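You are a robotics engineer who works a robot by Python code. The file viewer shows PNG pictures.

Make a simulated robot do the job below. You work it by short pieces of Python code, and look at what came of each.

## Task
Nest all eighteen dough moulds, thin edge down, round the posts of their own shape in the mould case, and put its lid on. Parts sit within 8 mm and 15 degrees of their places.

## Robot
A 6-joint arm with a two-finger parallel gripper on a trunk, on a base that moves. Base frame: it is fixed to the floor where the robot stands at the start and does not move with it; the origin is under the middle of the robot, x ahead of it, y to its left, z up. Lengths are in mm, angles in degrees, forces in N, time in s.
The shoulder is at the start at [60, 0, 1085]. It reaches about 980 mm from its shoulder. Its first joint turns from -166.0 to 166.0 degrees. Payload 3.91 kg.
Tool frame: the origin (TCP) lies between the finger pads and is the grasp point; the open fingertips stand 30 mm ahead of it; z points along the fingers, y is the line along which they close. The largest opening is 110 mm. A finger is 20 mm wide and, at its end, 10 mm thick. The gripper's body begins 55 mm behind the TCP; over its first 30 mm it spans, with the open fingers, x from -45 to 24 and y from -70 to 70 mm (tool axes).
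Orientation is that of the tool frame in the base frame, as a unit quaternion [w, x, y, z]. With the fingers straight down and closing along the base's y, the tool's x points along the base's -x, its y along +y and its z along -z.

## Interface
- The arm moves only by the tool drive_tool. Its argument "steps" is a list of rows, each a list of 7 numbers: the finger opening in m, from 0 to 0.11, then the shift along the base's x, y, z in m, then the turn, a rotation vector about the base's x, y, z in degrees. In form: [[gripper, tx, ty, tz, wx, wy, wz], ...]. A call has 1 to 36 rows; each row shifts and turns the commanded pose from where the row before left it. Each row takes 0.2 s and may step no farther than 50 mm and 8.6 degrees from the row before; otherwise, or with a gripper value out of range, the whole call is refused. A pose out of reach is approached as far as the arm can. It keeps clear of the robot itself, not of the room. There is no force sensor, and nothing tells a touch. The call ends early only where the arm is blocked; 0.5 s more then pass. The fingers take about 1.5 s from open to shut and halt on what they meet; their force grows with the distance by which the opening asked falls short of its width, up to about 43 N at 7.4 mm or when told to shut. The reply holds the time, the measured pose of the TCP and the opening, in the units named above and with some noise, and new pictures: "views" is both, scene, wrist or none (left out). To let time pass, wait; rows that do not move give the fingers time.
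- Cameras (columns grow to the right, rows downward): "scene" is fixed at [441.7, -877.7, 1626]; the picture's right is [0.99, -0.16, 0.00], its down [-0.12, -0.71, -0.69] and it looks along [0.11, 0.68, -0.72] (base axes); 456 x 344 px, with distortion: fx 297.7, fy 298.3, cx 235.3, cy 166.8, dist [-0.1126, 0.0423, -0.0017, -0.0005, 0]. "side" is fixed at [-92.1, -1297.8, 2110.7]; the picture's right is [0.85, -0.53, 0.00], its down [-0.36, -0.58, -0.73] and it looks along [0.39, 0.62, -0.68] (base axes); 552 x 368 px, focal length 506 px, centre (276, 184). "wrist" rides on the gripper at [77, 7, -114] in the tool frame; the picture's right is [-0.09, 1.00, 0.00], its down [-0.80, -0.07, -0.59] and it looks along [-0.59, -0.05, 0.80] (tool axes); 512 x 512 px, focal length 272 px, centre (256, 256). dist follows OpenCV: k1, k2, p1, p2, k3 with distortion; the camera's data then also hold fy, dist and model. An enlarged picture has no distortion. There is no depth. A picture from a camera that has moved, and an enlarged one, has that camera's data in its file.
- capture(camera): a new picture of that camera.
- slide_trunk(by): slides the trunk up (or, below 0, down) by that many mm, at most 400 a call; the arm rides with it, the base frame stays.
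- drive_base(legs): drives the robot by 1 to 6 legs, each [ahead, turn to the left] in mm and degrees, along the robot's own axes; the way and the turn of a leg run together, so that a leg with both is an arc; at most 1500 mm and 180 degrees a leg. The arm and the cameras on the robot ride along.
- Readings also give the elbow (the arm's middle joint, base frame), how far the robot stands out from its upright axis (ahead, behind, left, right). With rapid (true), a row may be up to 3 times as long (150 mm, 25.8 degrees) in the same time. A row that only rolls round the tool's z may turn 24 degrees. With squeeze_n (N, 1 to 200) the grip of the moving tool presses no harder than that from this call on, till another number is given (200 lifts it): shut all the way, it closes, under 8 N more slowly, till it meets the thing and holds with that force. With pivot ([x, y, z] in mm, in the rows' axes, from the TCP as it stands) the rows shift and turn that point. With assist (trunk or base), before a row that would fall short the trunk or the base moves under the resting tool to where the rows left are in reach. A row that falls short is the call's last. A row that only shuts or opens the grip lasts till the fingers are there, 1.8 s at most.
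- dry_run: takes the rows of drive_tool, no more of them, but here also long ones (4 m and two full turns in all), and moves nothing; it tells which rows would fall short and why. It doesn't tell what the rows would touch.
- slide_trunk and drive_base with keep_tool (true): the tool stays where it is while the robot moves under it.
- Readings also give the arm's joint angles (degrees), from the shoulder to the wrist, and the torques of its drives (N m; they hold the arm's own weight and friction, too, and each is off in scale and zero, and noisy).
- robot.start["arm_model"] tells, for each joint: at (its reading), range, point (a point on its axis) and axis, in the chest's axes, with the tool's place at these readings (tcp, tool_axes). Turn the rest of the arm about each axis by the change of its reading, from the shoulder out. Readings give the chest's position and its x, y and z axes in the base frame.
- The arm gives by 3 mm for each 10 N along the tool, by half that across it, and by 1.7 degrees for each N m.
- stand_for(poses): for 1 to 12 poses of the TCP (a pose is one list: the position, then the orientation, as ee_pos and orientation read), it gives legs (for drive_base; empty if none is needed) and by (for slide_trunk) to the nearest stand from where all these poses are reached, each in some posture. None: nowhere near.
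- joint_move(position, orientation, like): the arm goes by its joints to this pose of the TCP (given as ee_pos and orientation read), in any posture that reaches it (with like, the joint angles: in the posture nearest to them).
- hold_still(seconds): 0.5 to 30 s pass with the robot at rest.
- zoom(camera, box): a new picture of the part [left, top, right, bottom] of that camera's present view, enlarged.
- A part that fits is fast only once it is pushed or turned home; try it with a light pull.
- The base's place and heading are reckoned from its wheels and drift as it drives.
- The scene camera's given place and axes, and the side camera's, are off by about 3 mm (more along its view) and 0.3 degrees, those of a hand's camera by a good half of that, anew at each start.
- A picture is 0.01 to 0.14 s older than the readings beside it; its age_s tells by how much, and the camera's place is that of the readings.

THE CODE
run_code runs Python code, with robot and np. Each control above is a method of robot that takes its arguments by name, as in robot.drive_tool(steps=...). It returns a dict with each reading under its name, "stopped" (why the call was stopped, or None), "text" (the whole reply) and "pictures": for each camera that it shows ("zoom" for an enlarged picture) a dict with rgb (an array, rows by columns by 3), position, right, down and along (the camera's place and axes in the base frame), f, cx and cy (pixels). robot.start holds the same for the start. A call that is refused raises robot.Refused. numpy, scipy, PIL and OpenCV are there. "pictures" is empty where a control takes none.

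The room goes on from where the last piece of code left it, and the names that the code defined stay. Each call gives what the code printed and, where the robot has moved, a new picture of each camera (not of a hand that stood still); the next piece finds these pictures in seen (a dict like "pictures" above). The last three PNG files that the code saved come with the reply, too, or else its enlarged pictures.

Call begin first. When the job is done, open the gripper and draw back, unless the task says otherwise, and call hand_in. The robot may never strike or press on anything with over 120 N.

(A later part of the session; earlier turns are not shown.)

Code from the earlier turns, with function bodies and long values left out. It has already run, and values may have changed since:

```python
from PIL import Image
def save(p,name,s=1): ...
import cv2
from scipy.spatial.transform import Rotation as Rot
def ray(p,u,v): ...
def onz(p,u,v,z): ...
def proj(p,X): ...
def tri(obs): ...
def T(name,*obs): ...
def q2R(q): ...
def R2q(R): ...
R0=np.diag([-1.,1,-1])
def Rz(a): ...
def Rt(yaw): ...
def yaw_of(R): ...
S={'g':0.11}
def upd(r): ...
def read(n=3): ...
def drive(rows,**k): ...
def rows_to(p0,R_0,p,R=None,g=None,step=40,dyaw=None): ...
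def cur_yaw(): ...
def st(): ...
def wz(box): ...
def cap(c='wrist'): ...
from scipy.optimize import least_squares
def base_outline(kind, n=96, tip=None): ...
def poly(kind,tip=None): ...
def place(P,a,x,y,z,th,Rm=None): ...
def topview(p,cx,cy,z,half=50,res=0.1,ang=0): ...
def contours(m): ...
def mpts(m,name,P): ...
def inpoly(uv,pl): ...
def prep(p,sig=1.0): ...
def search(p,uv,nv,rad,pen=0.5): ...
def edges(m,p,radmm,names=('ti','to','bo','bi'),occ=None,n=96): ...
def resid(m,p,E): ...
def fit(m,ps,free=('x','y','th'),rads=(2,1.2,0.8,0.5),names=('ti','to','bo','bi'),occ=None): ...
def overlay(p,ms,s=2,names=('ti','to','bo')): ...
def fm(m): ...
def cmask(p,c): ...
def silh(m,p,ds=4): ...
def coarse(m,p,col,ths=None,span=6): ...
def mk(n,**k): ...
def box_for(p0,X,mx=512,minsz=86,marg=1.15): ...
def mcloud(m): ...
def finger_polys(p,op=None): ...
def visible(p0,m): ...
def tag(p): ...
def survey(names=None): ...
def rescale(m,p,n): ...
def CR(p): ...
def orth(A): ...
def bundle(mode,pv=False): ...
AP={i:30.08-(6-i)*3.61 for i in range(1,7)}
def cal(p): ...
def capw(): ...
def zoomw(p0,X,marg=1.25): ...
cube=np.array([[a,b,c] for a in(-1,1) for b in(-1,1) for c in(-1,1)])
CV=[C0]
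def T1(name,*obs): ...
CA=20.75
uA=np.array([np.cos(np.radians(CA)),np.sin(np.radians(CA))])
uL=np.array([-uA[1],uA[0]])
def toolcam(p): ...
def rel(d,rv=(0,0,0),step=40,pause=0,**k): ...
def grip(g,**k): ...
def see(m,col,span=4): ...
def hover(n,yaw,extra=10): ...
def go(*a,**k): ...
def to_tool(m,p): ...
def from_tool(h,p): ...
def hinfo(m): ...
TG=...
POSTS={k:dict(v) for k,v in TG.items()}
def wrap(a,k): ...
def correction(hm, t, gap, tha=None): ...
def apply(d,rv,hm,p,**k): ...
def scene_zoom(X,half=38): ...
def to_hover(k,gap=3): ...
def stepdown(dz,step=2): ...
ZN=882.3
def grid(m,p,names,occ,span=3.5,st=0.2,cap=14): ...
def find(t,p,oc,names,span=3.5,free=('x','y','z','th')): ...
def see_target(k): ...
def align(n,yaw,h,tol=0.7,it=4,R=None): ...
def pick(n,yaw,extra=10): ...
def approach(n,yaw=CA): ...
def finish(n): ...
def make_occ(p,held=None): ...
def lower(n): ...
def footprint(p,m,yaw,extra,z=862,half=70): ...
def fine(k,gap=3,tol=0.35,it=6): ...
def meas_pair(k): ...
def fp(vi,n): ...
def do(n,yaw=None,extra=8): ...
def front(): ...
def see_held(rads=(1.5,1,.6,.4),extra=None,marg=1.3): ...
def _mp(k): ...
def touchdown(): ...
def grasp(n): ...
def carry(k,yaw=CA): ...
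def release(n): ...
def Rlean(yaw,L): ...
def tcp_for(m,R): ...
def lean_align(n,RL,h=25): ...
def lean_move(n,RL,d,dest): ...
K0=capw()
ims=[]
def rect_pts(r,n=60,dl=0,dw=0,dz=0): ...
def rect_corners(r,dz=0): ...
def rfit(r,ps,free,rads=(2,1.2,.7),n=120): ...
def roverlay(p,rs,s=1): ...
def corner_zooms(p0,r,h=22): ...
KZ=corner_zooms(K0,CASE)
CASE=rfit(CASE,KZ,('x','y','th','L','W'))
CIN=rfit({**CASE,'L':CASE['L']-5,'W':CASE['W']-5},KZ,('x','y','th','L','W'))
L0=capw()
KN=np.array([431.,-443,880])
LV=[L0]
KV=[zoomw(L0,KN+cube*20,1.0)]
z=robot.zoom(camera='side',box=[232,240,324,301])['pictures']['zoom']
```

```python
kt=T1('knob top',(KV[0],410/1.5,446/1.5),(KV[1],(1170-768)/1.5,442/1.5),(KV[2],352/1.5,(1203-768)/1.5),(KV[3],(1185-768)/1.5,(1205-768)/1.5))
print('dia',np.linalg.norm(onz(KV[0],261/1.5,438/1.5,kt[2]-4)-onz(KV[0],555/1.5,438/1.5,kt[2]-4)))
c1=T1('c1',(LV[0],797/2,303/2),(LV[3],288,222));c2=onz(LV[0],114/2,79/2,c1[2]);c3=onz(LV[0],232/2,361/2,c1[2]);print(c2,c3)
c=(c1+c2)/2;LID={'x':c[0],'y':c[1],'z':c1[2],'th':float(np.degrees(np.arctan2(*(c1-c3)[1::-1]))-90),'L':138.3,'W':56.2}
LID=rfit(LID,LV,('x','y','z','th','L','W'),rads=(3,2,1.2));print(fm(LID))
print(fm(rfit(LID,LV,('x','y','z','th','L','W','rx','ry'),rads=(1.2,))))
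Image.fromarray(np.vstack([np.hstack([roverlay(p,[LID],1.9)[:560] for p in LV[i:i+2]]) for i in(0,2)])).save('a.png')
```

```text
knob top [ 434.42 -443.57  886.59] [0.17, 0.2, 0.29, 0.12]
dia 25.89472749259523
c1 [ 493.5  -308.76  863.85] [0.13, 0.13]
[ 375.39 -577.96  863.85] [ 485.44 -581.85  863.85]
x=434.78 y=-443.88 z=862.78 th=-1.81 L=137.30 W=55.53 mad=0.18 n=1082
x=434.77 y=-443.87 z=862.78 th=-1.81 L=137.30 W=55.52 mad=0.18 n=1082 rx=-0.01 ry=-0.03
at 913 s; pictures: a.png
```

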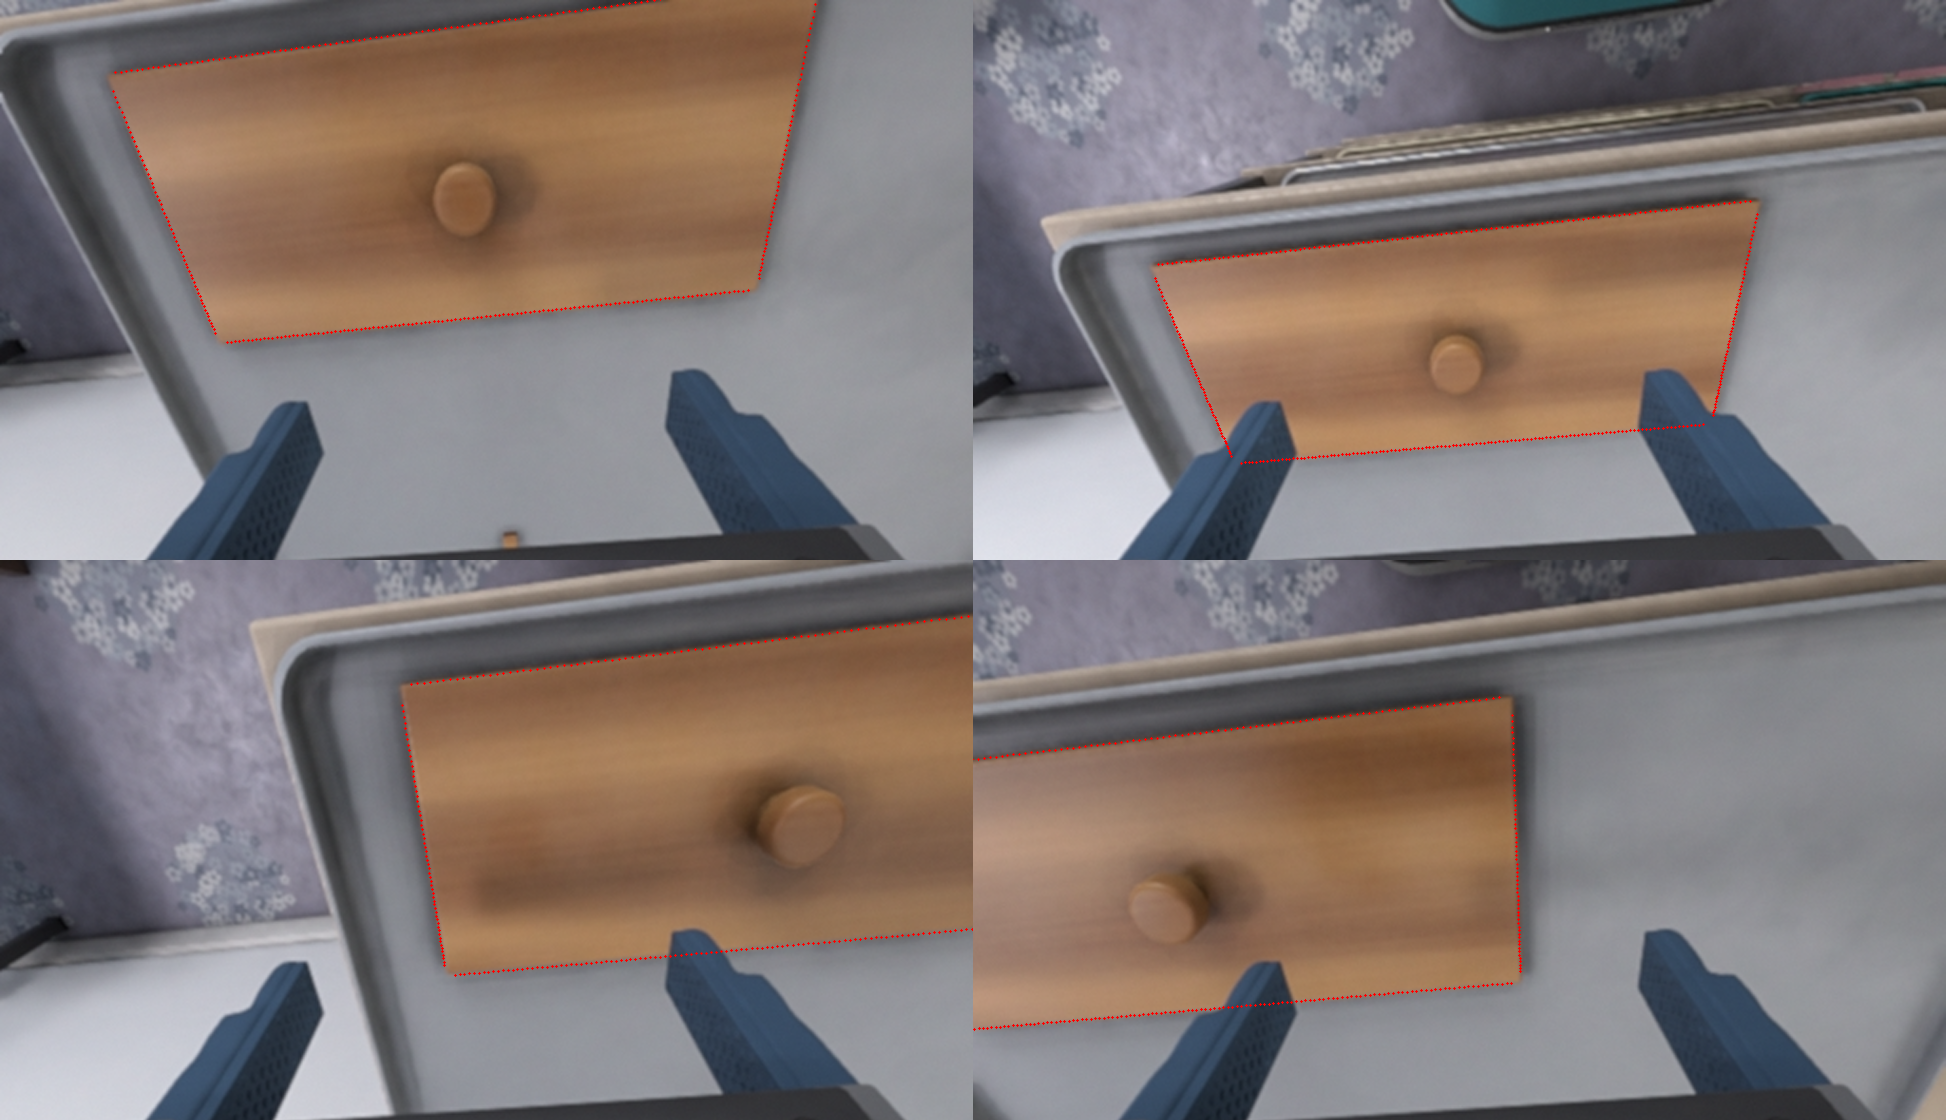

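```python
yl=LID['th'];Pk=np.array([LID['x'],LID['y'],0])-Rt(yl)@np.array([-0.6,0.5,0])
go([Pk[0],Pk[1],960],yl,g=0.04);go([Pk[0],Pk[1],925],yl)
for i in range(3):
    p0=capw();l=rfit(LID,[p0]+corner_zooms(p0,LID),('x','y','th'));d=np.array([l['x'],l['y'],925])-Rt(yl)@np.array([-0.6,0.5,0])-p0['tp'];rv=Rot.from_matrix(Rt(yl)@p0['tR'].T).as_rotvec(degrees=True);print(fm(l),d,rv)
    if np.linalg.norm(d[:2])<0.7 and np.abs(rv).max()<0.35: break
    rel(d,rv);read(1)
rel([d[0]*.5,d[1]*.5,898.5-p0['tp'][2]],step=7);read(2);b0=S['tq'].copy()
grip(0,squeeze_n=35);read(2);print('opening',S['r']['opening'],S['tq']-b0)
rel([0,0,10],step=3);rel([0,0,30],step=10);read(2);st()
def lid_to_tool(l,p): 
    R=Rot.from_rotvec([l.get('rx',0),l.get('ry',0),0],degrees=True).as_matrix()@Rz(l['th']);return {'k':'L','a':0,'t':p['tR'].T@(np.array([l['x'],l['y'],l['z']])-p['tp']),'R':p['tR'].T@R}
def lid_from_tool(h,p): m=from_tool(h,p);m.update(L=LID['L'],W=LID['W']);return m
LH={'k':'L','a':0,'t':np.array([-0.6,0.5,898.5-LID['z']]),'R':R0.T}
def see_lid():
    global LH
    p0=capw();l=lid_from_tool(LH,p0);zs=corner_zooms(p0,l)
    zs+=[cal(wz(b)) for b in ([90,20,260,190],[260,20,430,190])]
    l=rfit(l,[p0],('x','y','z','th','rx','ry'),rads=(3,2));l=rfit(l,[p0]+zs,('x','y','z','th','rx','ry'),rads=(1.2,.8,.5));LH=lid_to_tool(l,p0);print('lid',fm(l),'in tool',LH['t']);return l,p0,zs
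l,p0,zs=see_lid();Image.fromarray(roverlay(p0,[l],2)).save('a.png');save(scene_zoom([430,-480,900],60),'b.png',2)
```

```text
x=435.35 y=-444.18 z=862.78 th=-1.66 L=137.30 W=55.53 mad=0.09 n=497 [ 0.65 -0.12 -0.05] [ 0.22 -0.06 -0.05]
opening 24.7 [-0.13  0.22 -0.16  0.08  0.01 -0.05 -0.01]
p [ 433.6  -444.    938.85] yaw -1.72 tilt [-0.   -0.11] open 24.7 j [ 29.7   9.4   0.  115.3  -0.2  55.3 -29.1] elbow [155.1, -275.3, 1324.9] chest z 936.8
lid k=L a=0 x=433.56 y=-442.72 z=903.61 th=-1.89 rx=-0.53 ry=0.10 L=137.30 W=55.53 mad=0.04 n=409 in tool [ 0.31  1.78 35.18]
at 924 s; pictures: scene, wrist, side, a.png, b.png
```

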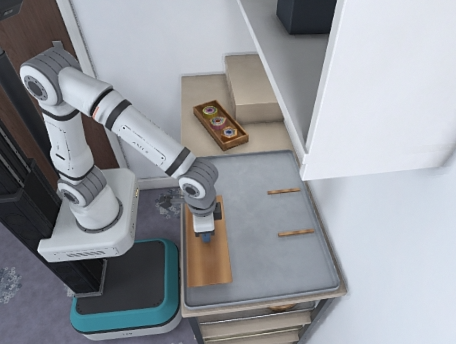

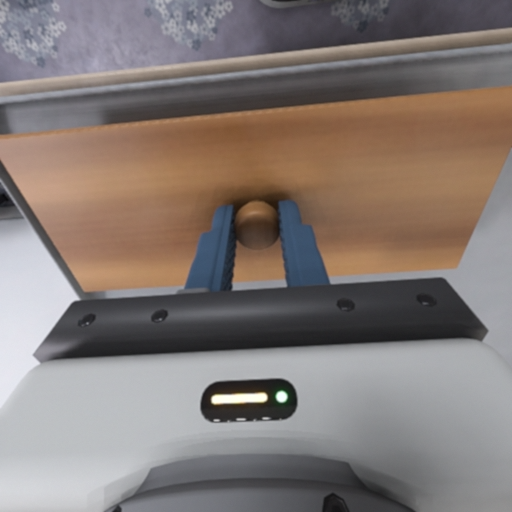

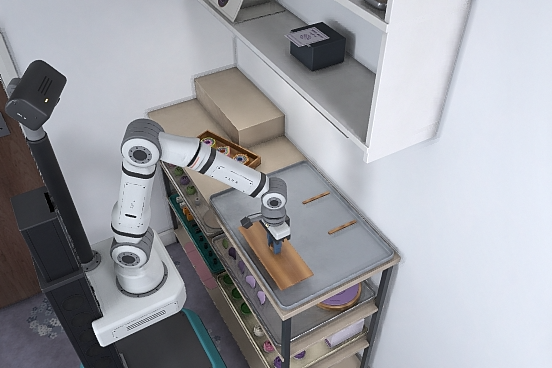

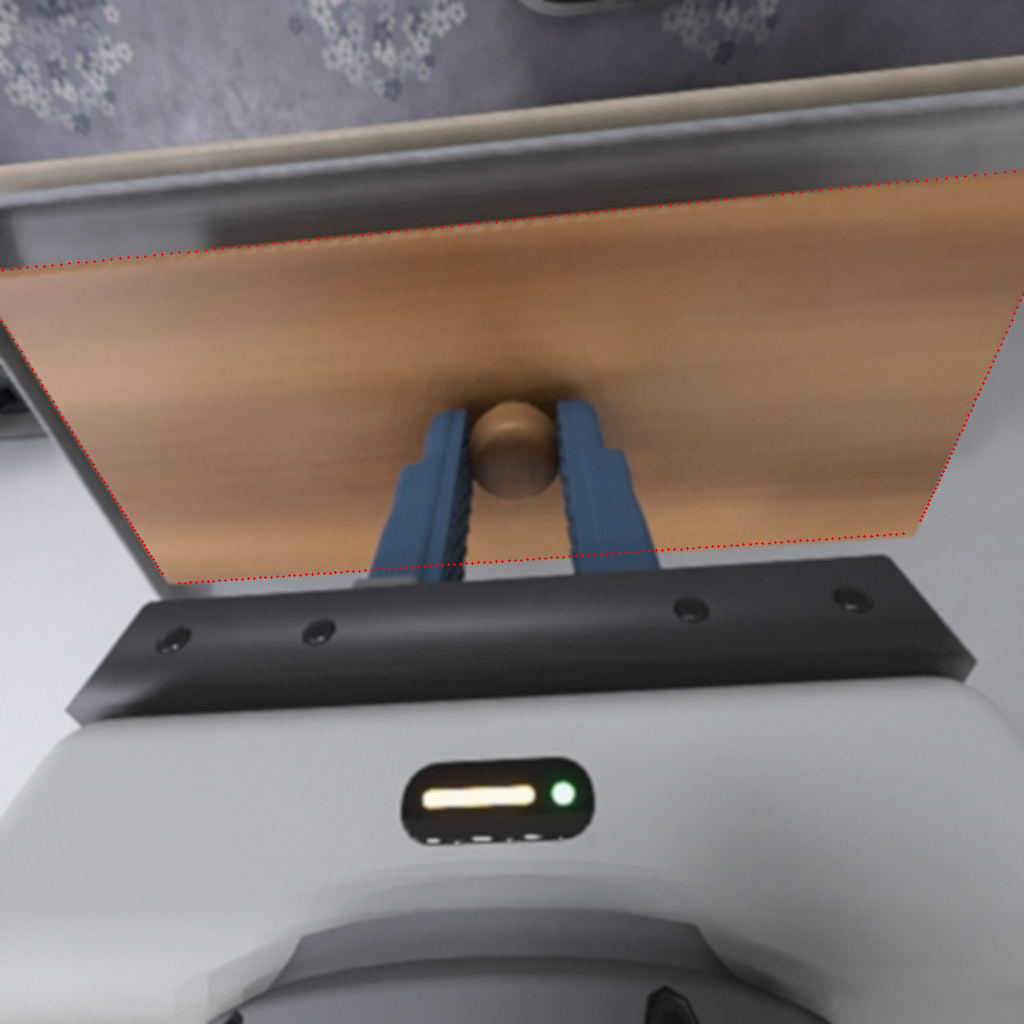

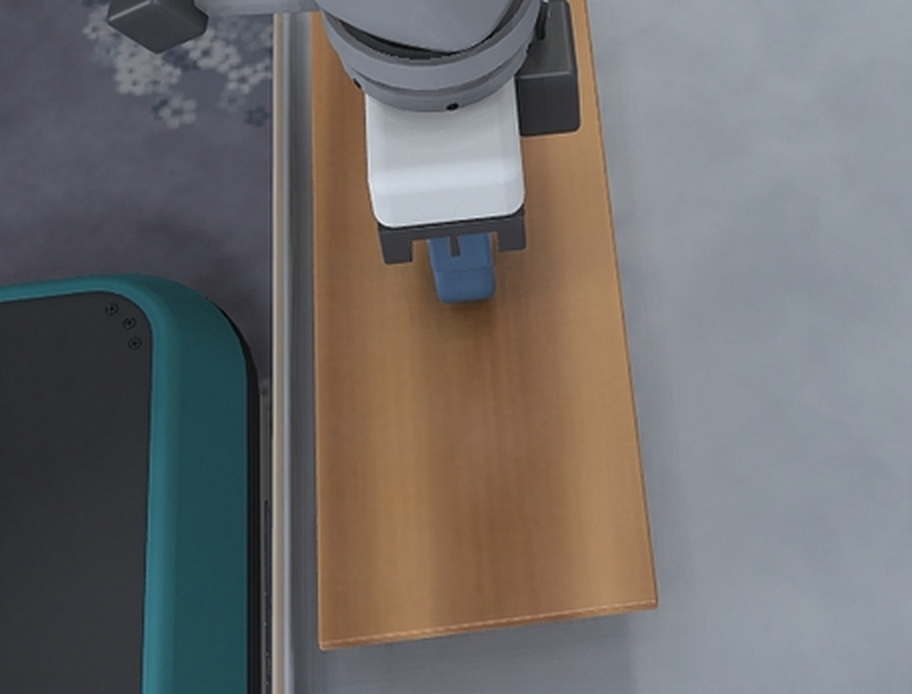

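```python
CASE.update(x=534.3,y=89.9,z=886.5,th=20.7,L=137.4,W=55.6)
cc=np.array([CASE['x'],CASE['y']])
go([434,-444,955],step=10);go([470,-170,955],CASE['th'],step=18);go([*(cc-35*uA),955],CASE['th'],step=18);go([*cc,955],CASE['th'],step=10);go([*cc,940],CASE['th'],step=6);st()
def views():
    p0=capw();a=cal(wz([0,60,130,190]));b=cal(wz([382,30,512,160]));c=cal(wz([20,190,130,300]));d=cal(wz([400,180,510,290]));e=cal(wz([190,60,320,190]))
    return p0,[a,b,c,d,e]
p0,zs=views();l=lid_from_tool({**LH,'t':np.array([-0.6,0.5,35.7]),'R':R0.T},p0)
Image.fromarray(np.vstack([np.hstack([roverlay(p,[l,CASE],1.7) for p in zs[i:i+2]]) for i in(0,2)])).save('a.png')
save(scene_zoom([534,89,890],42),'b.png',2)
z=robot.zoom(camera='side',box=[180,122,272,183])['pictures']['zoom'];save(z,'c.png',2)
```

```text
p [534.6  90.9 940.4] yaw 20.73 tilt [-0.32 -0.17] open 23.8 j [-35.2  26.9   0.   89.2   0.   64.1  13.2] elbow [245.9, -102.0, 1275.4] chest z 936.8
at 937 s; pictures: scene, wrist, side, a.png, b.png, c.png
```

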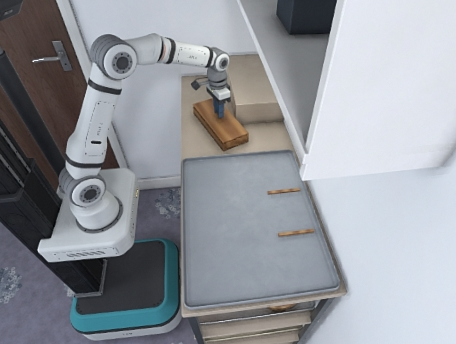

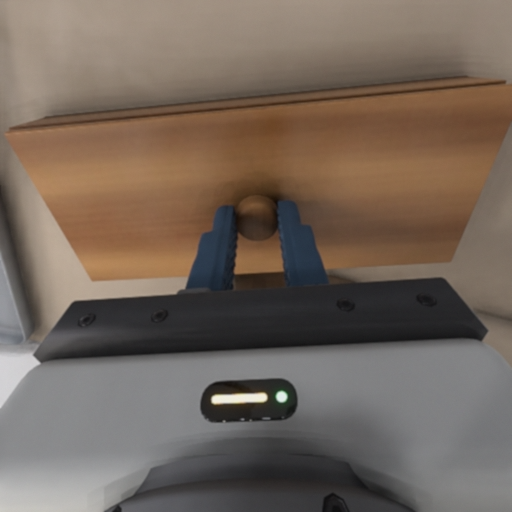

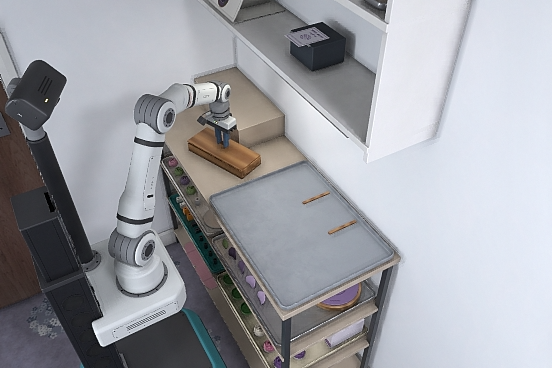

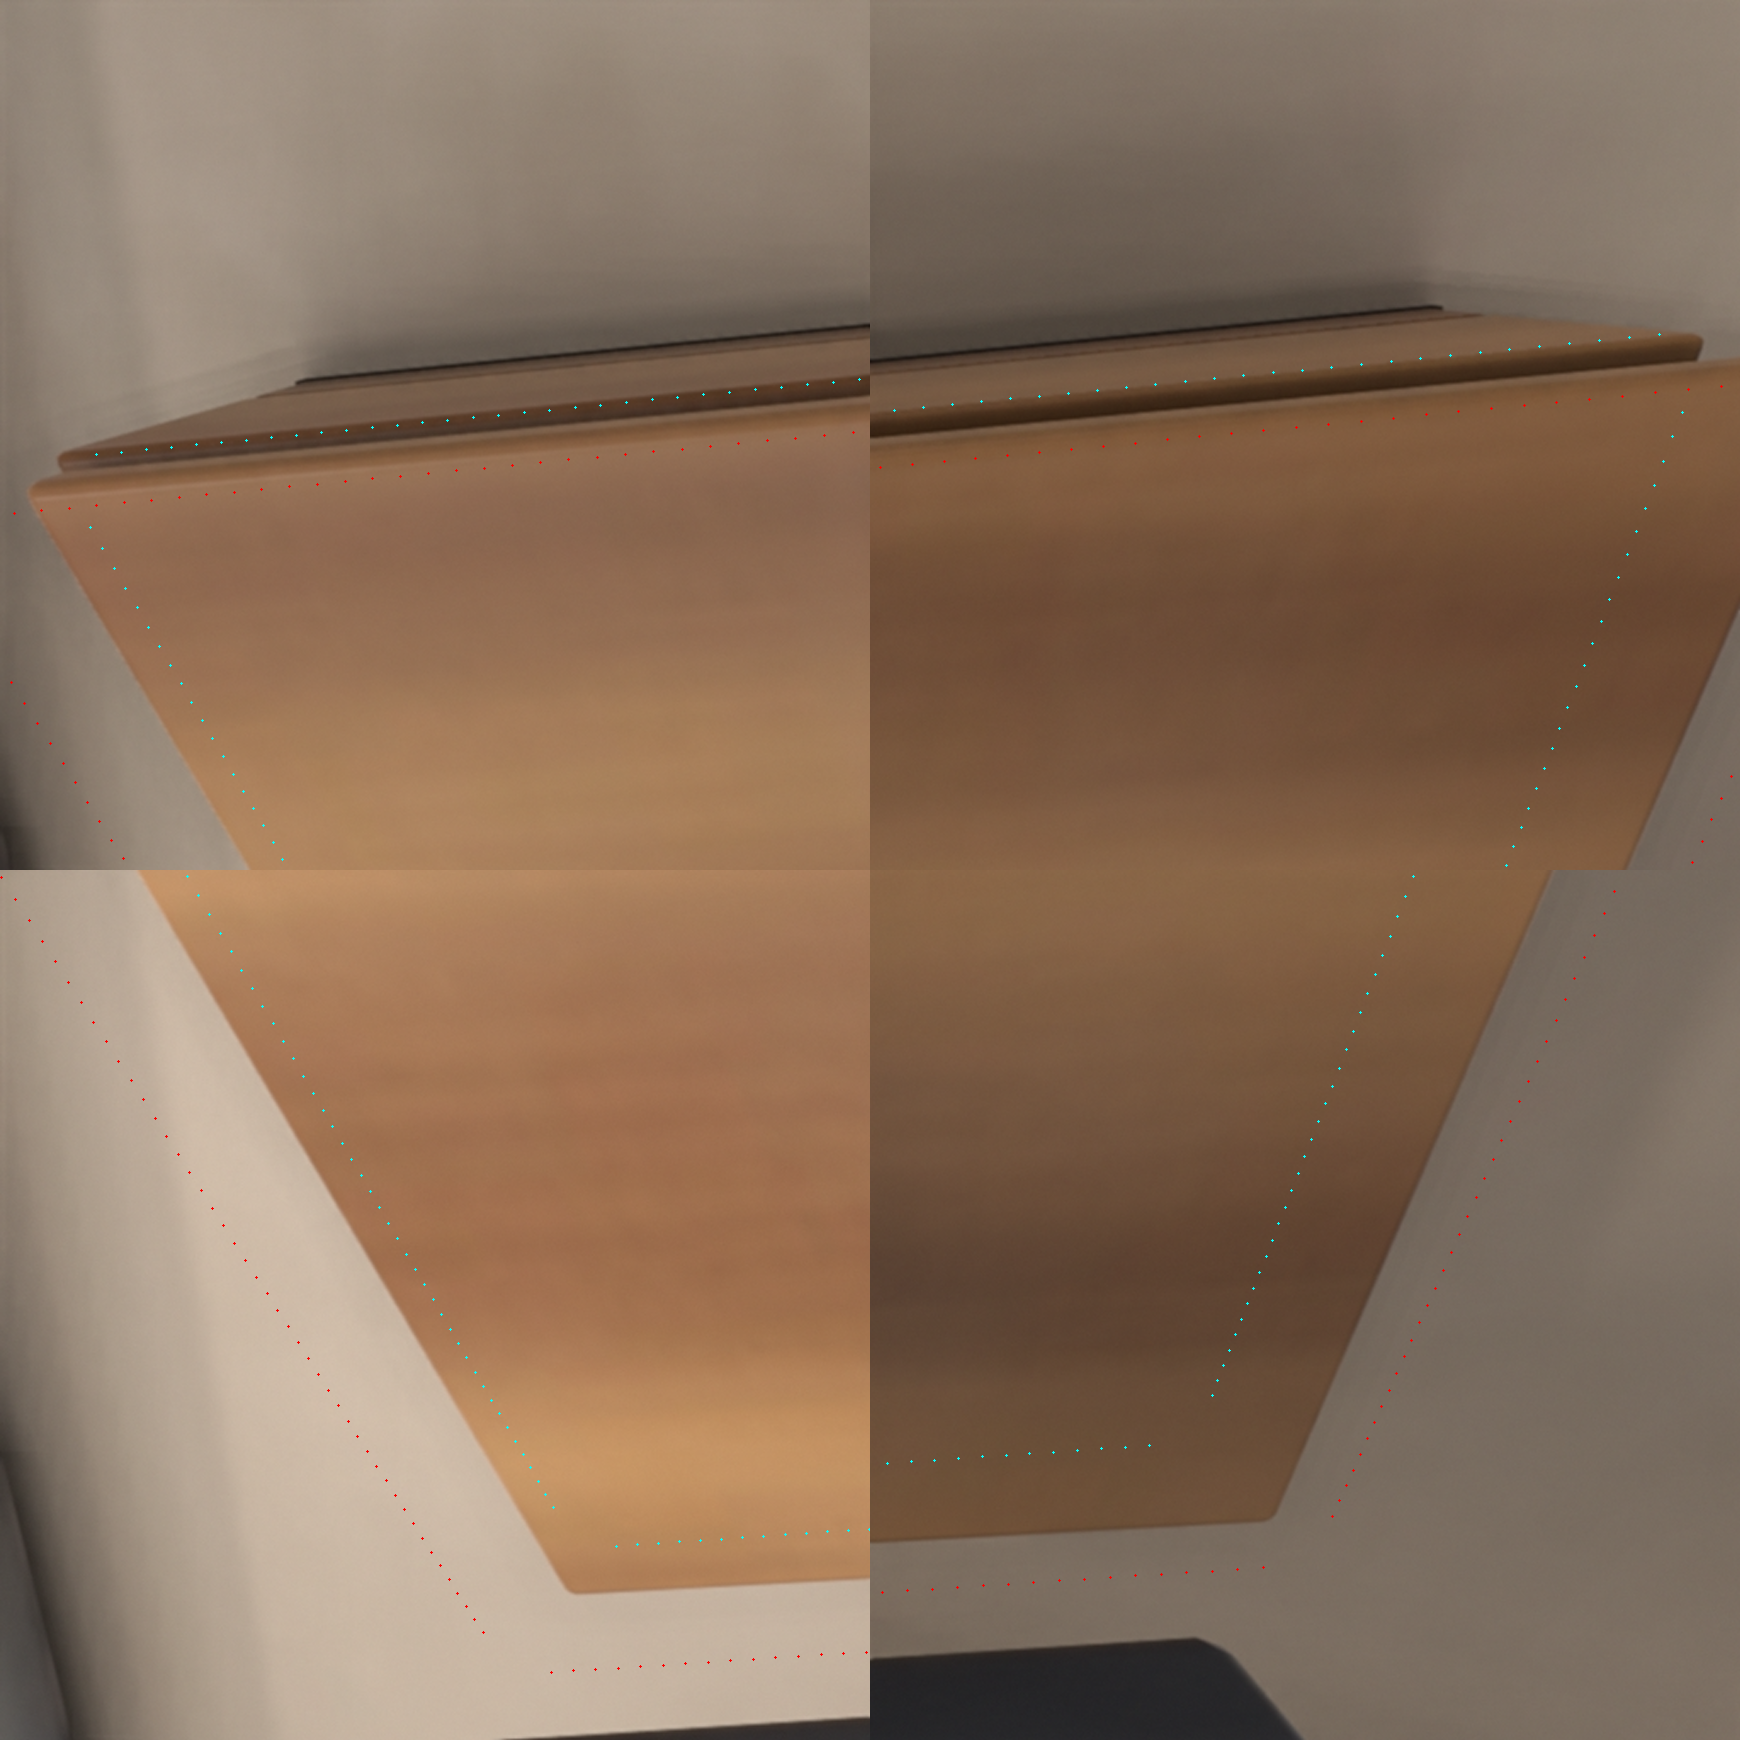

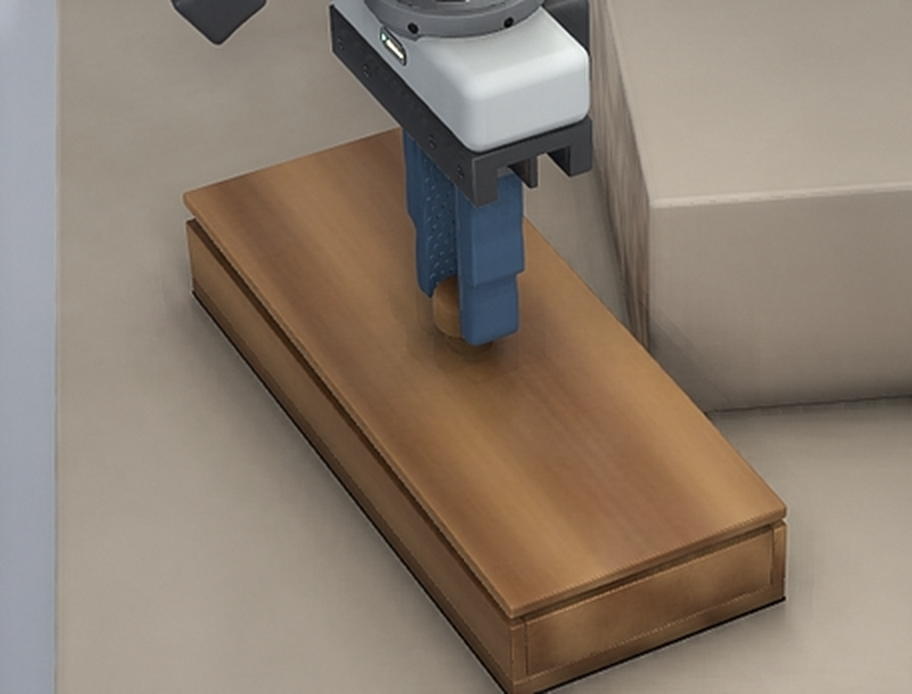

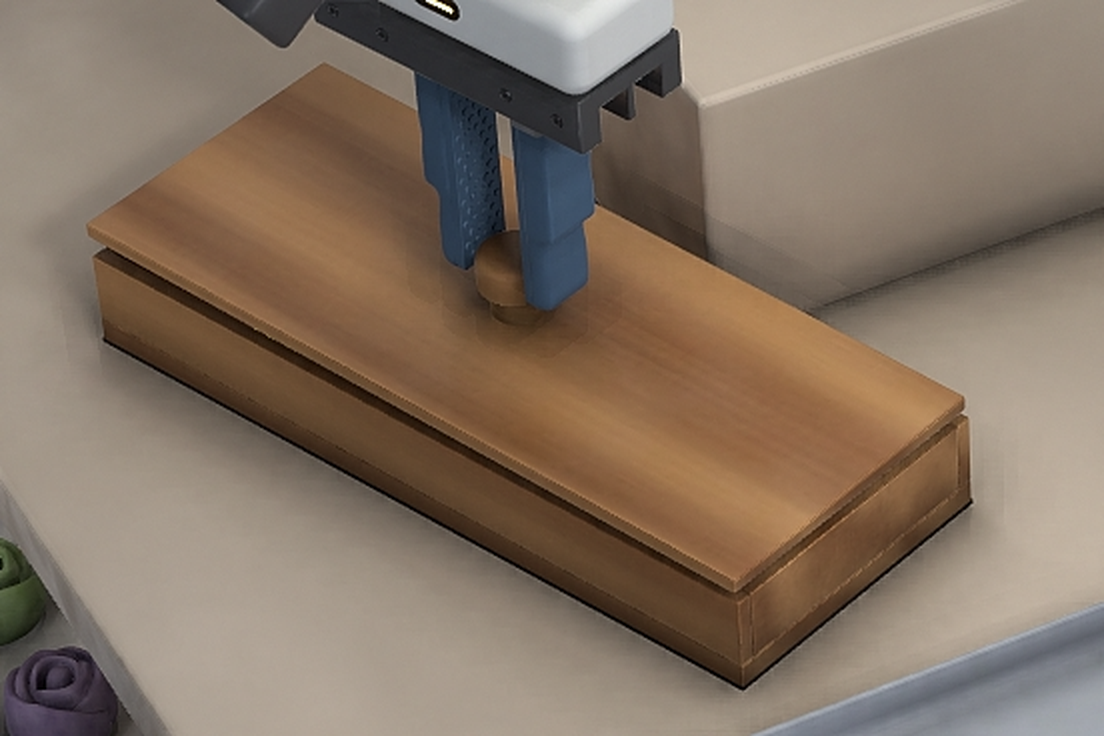

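```python
def fit_both(p0,zs,z0=43.5):
    l=lid_from_tool({**LH,'t':np.array([-0.6,0.5,z0]),'R':R0.T},p0)
    l=rfit(l,[p0],('x','y','z','th'),rads=(3,2,1.5));l=rfit(l,zs[:4],('x','y','z','th'),rads=(1.2,.8,.5));l2=rfit(l,zs[:4],('x','y','z','th','rx','ry'),rads=(.6,.5))
    print(fm(l),lid_to_tool(l,p0)['t']);print(fm(l2),lid_to_tool(l2,p0)['t']);return l,l2
l,l2=fit_both(p0,zs)
def loc(X): v=np.array(X[:2])-cc;return np.array([v@uA,v@uL])
# case corners (top, near side) and foot corners
A=onz(zs[0],58/1.7,455/1.7,886.5);B=onz(zs[1],(1703-870)/1.7,338/1.7,886.5);print('case top near corners',loc(A),loc(B),np.linalg.norm(A-B))
A2=onz(zs[0],295/1.7,381/1.7,852.5);B2=onz(zs[1],(1443-870)/1.7,306/1.7,852.5);print('foot',loc(A2),loc(B2),np.linalg.norm(A2-B2))
print('lid corners',[loc(c) for c in rect_corners(l2)],rect_corners(l2)[:,2]);print(S['tq'])
Image.fromarray(np.vstack([np.hstack([roverlay(p,[l2,CASE],1.7) for p in zs[i:i+2]]) for i in(0,2)])).save('a.png')
```

```text
k=L a=0 x=533.16 y=93.72 z=895.22 th=20.48 rx=-0.14 ry=0.17 L=137.30 W=55.53 mad=0.04 n=173 [ 0.31  2.94 44.68]
k=L a=0 x=533.49 y=92.87 z=895.26 th=20.55 rx=0.29 ry=0.28 L=137.30 W=55.53 mad=0.03 n=175 [ 0.3   2.03 44.64]
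case top near corners [ -55.99 -136.54] [-54.97 136.8 ] 273.3376535394454
foot [ -56.26 -137.56] [-55.32 137.63] 275.1901437177866
lid corners [array([ -55.73, -134.04]), array([-54.76, 140.57]), array([ 56.31, 140.18]), array([  55.34, -134.43])] [894.52 896.3  895.99 894.22]
[  2.07 -20.45  -0.82  -9.08  -0.28   0.2    0.07]
at 937 s; pictures: a.png
```

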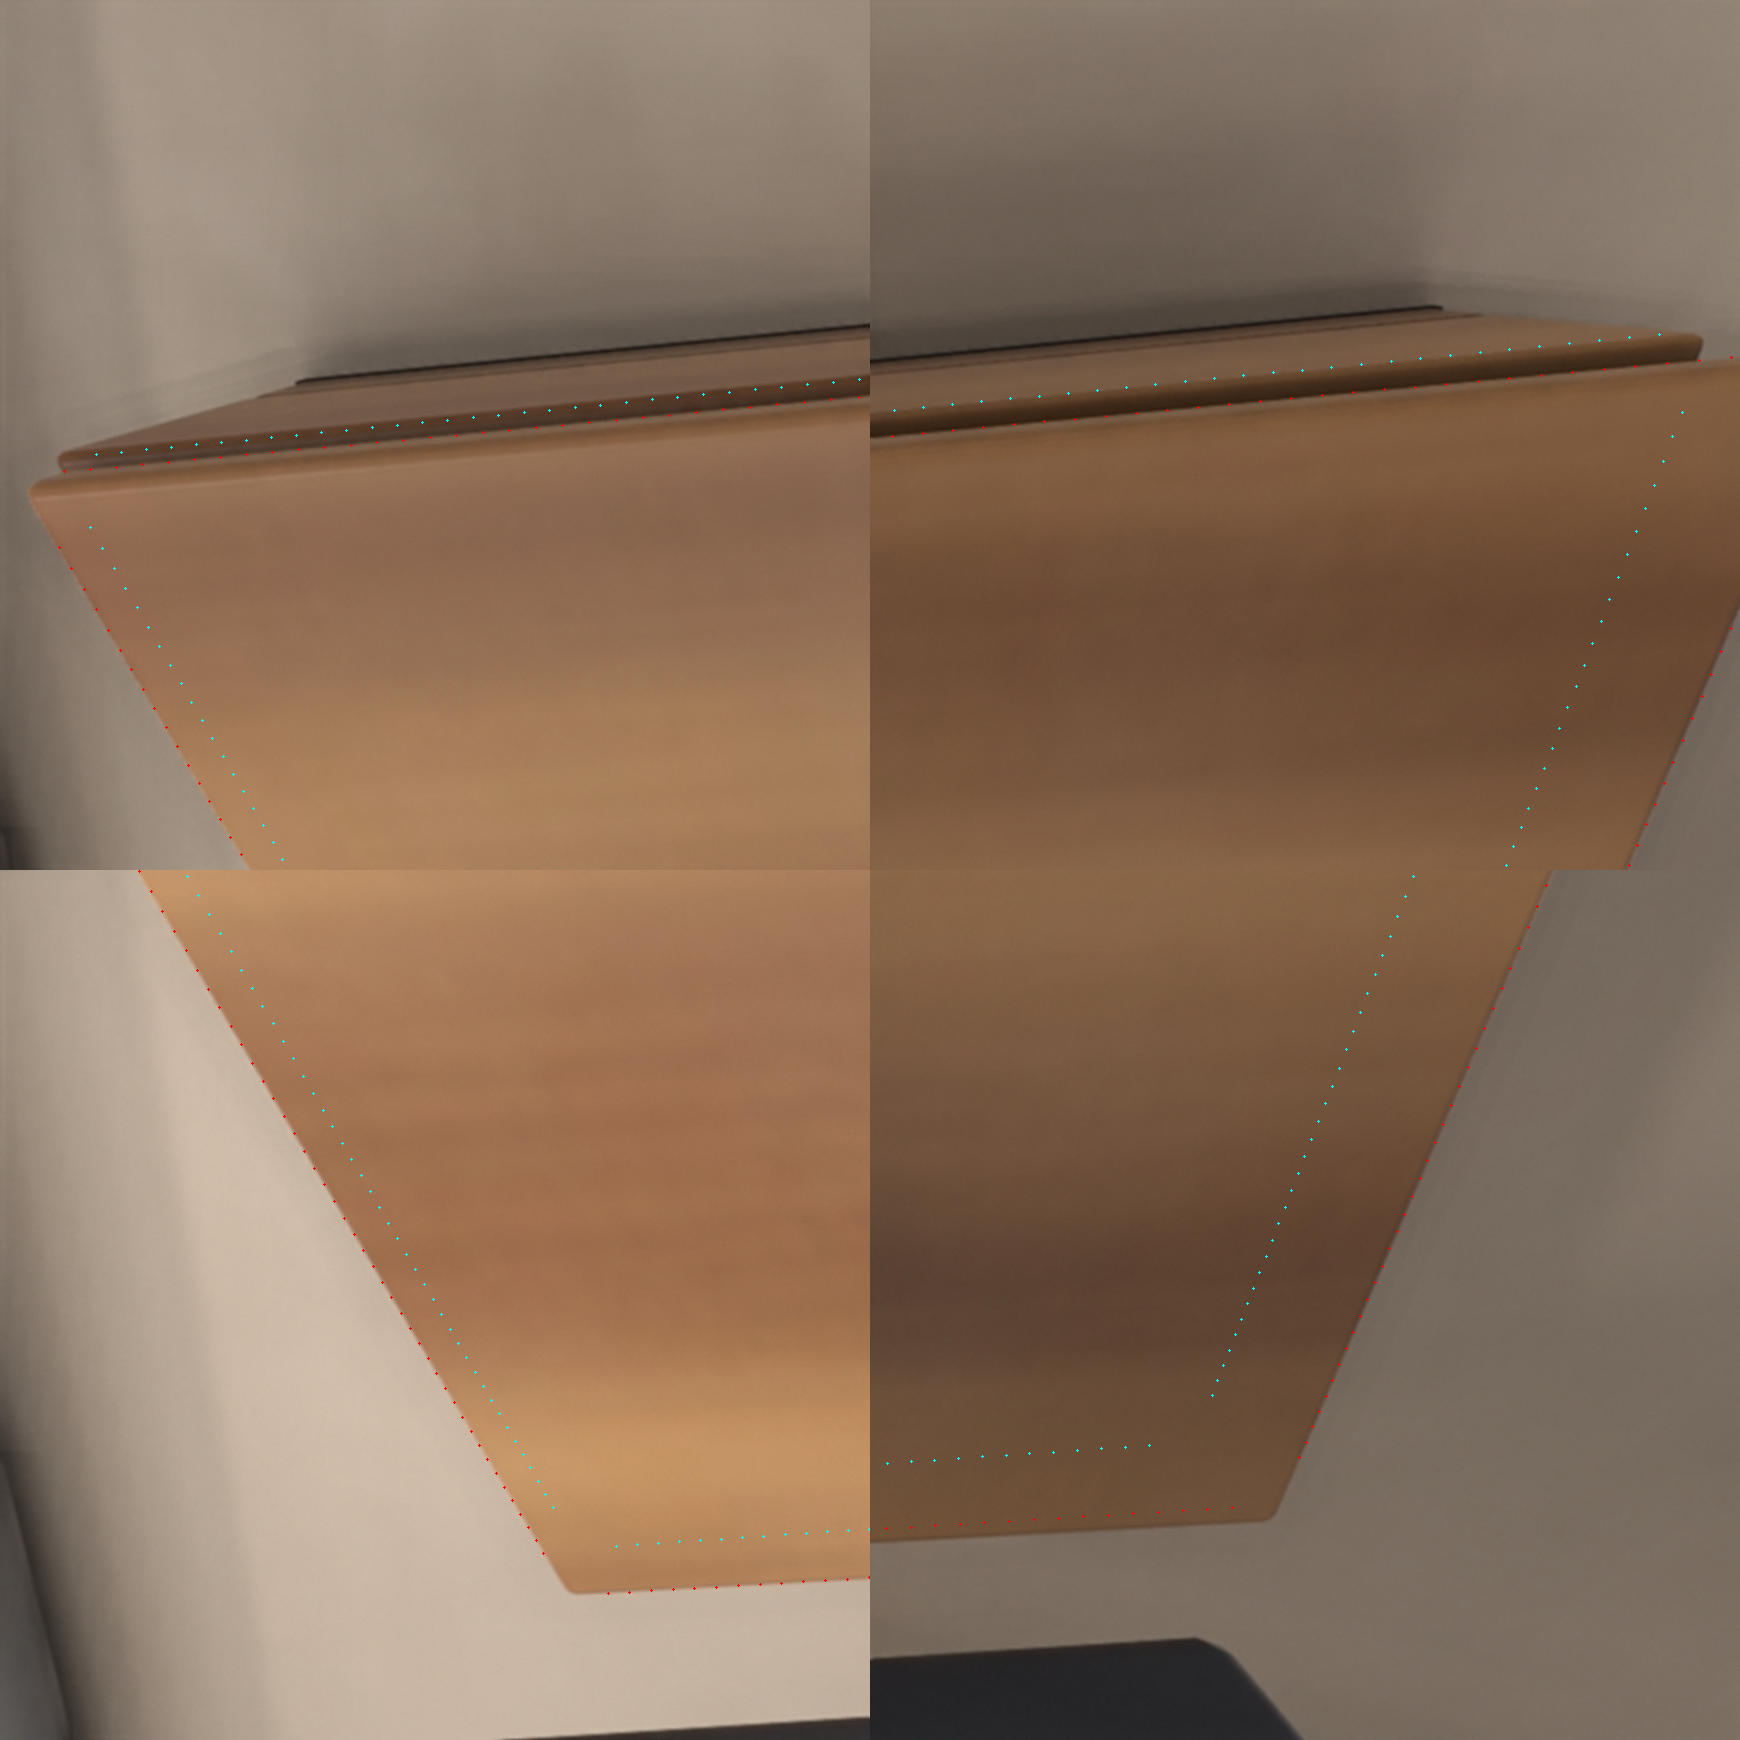

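```python
def solve_lid(l,pts,lines):
    fr=('x','y','z','th','rx','ry')
    def f(x):
        C=rect_corners({**l,**dict(zip(fr,x))});o=[]
        for p,i,u,v in pts: o+=list(proj(p,C[i])-[u,v])
        for p,i,j,u,v in lines:
            a,b=proj(p,C[i]),proj(p,C[j]);t=(b-a)/np.linalg.norm(b-a);o.append(t[0]*(v-a[1])-t[1]*(u-a[0]))
        return np.array(o)
    o=least_squares(f,[l.get(k,0) for k in fr]);print('res px',o.fun);return {**l,**dict(zip(fr,map(float,o.x)))}
s=1.7
l3=solve_lid(l,[(zs[0],0,29/s,494/s),(zs[2],3,569/s,725/s),(zs[3],2,404/s,651/s)],[(zs[1],1,2,868/s,610/s),(zs[1],1,2,758/s,868/s),(zs[3],1,2,682/s,2/s),(zs[0],0,3,250/s,868/s),(zs[0],0,1,860/s,417/s),(zs[1],0,1,10/s,452/s),(zs[1],0,1,860/s,374/s)])
print(fm(l3),lid_to_tool(l3,p0)['t']);print('lid corners',[loc(c) for c in rect_corners(l3)],rect_corners(l3)[:,2],'centre',loc([l3['x'],l3['y']]))
Image.fromarray(np.vstack([np.hstack([roverlay(p,[l3,CASE],1.7) for p in zs[i:i+2]]) for i in(0,2)])).save('a.png')
```

```text
res px [-0.88 -0.24  2.15  1.12 -0.67  1.33 -0.09 -0.45  0.13  0.28  1.45 -0.76  0.84]
k=L a=0 x=535.04 y=92.02 z=895.21 th=20.72 rx=0.95 ry=0.51 L=137.30 W=55.53 mad=0.04 n=173 [-0.86  0.68 44.68]
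lid corners [array([ -54.17, -135.54]), array([-54.01, 139.02]), array([ 57.06, 138.97]), array([  56.9, -135.6])] [892.8  897.91 897.63 892.51] centre [1.45 1.71]
at 937 s; pictures: a.png
```

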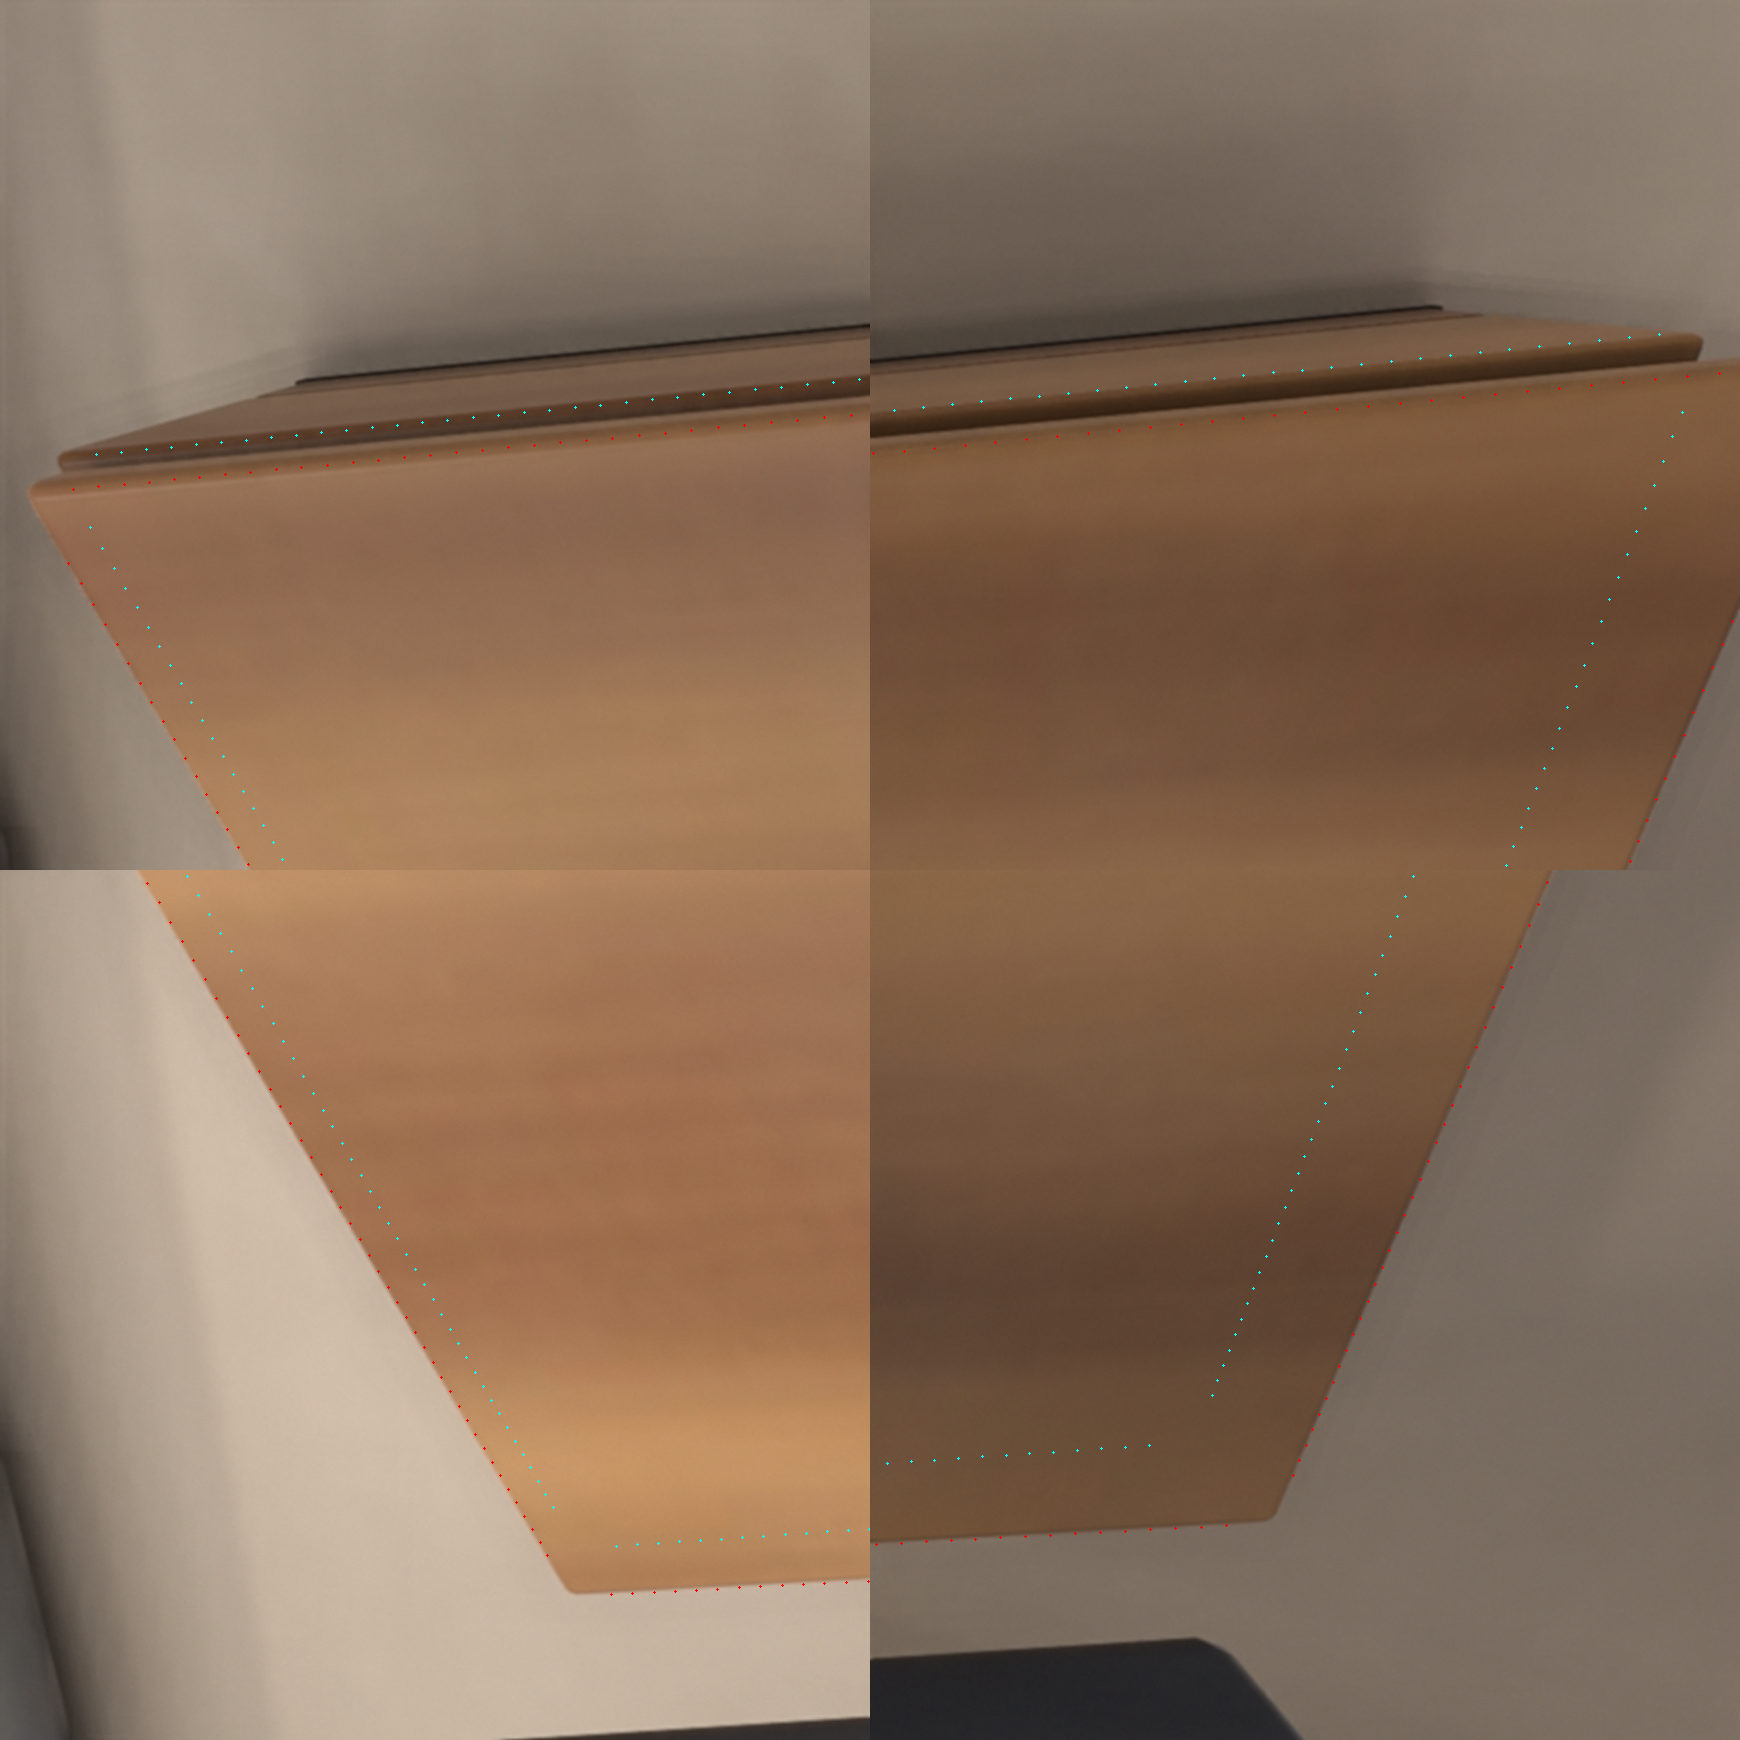

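```python
d=np.r_[-1.4*uA-1.6*uL,0];apply(d,np.array([-0.95,-0.5,-0.15]),l3,p0)
rel([0,0,-1.5]);read(2);b=S['tq'].copy();print(S['p'],b[[0,1,3]])
for i in range(6):
    rel([0,0,-1.2]);read(2);dq=S['tq']-b;print(S['p'],dq[[0,1,3,4,5]],S['r']['opening'])
    if dq[3]>0.8 and dq[1]>0.8: break
p0,zs=views()
Image.fromarray(np.vstack([np.hstack([roverlay(p,[{**CASE,'z':891.},CASE],1.7) for p in zs[i:i+2]]) for i in(0,2)])).save('a.png')
save(scene_zoom([534,89,880],42),'b.png',2)
z=robot.zoom(camera='side',box=[180,122,272,183])['pictures']['zoom'];save(z,'c.png',2)
```

```text
[533.6   90.8  939.65] [  1.94 -20.19  -8.95]
[533.5  89.2 938.6] [ 0.1   0.19 -0.24 -0.    0.07] 23.8
[532.7  90.2 936.9] [ 0.14 -0.11 -0.21 -0.01  0.07] 23.8
[532.7  90.2 936.8] [ 0.12  1.24  0.74 -0.    0.  ] 23.8
[532.7  90.2 936.8] [ 0.02  2.51  1.59  0.02 -0.1 ] 23.8
at 946 s; pictures: scene, wrist, side, a.png, b.png, c.png
```

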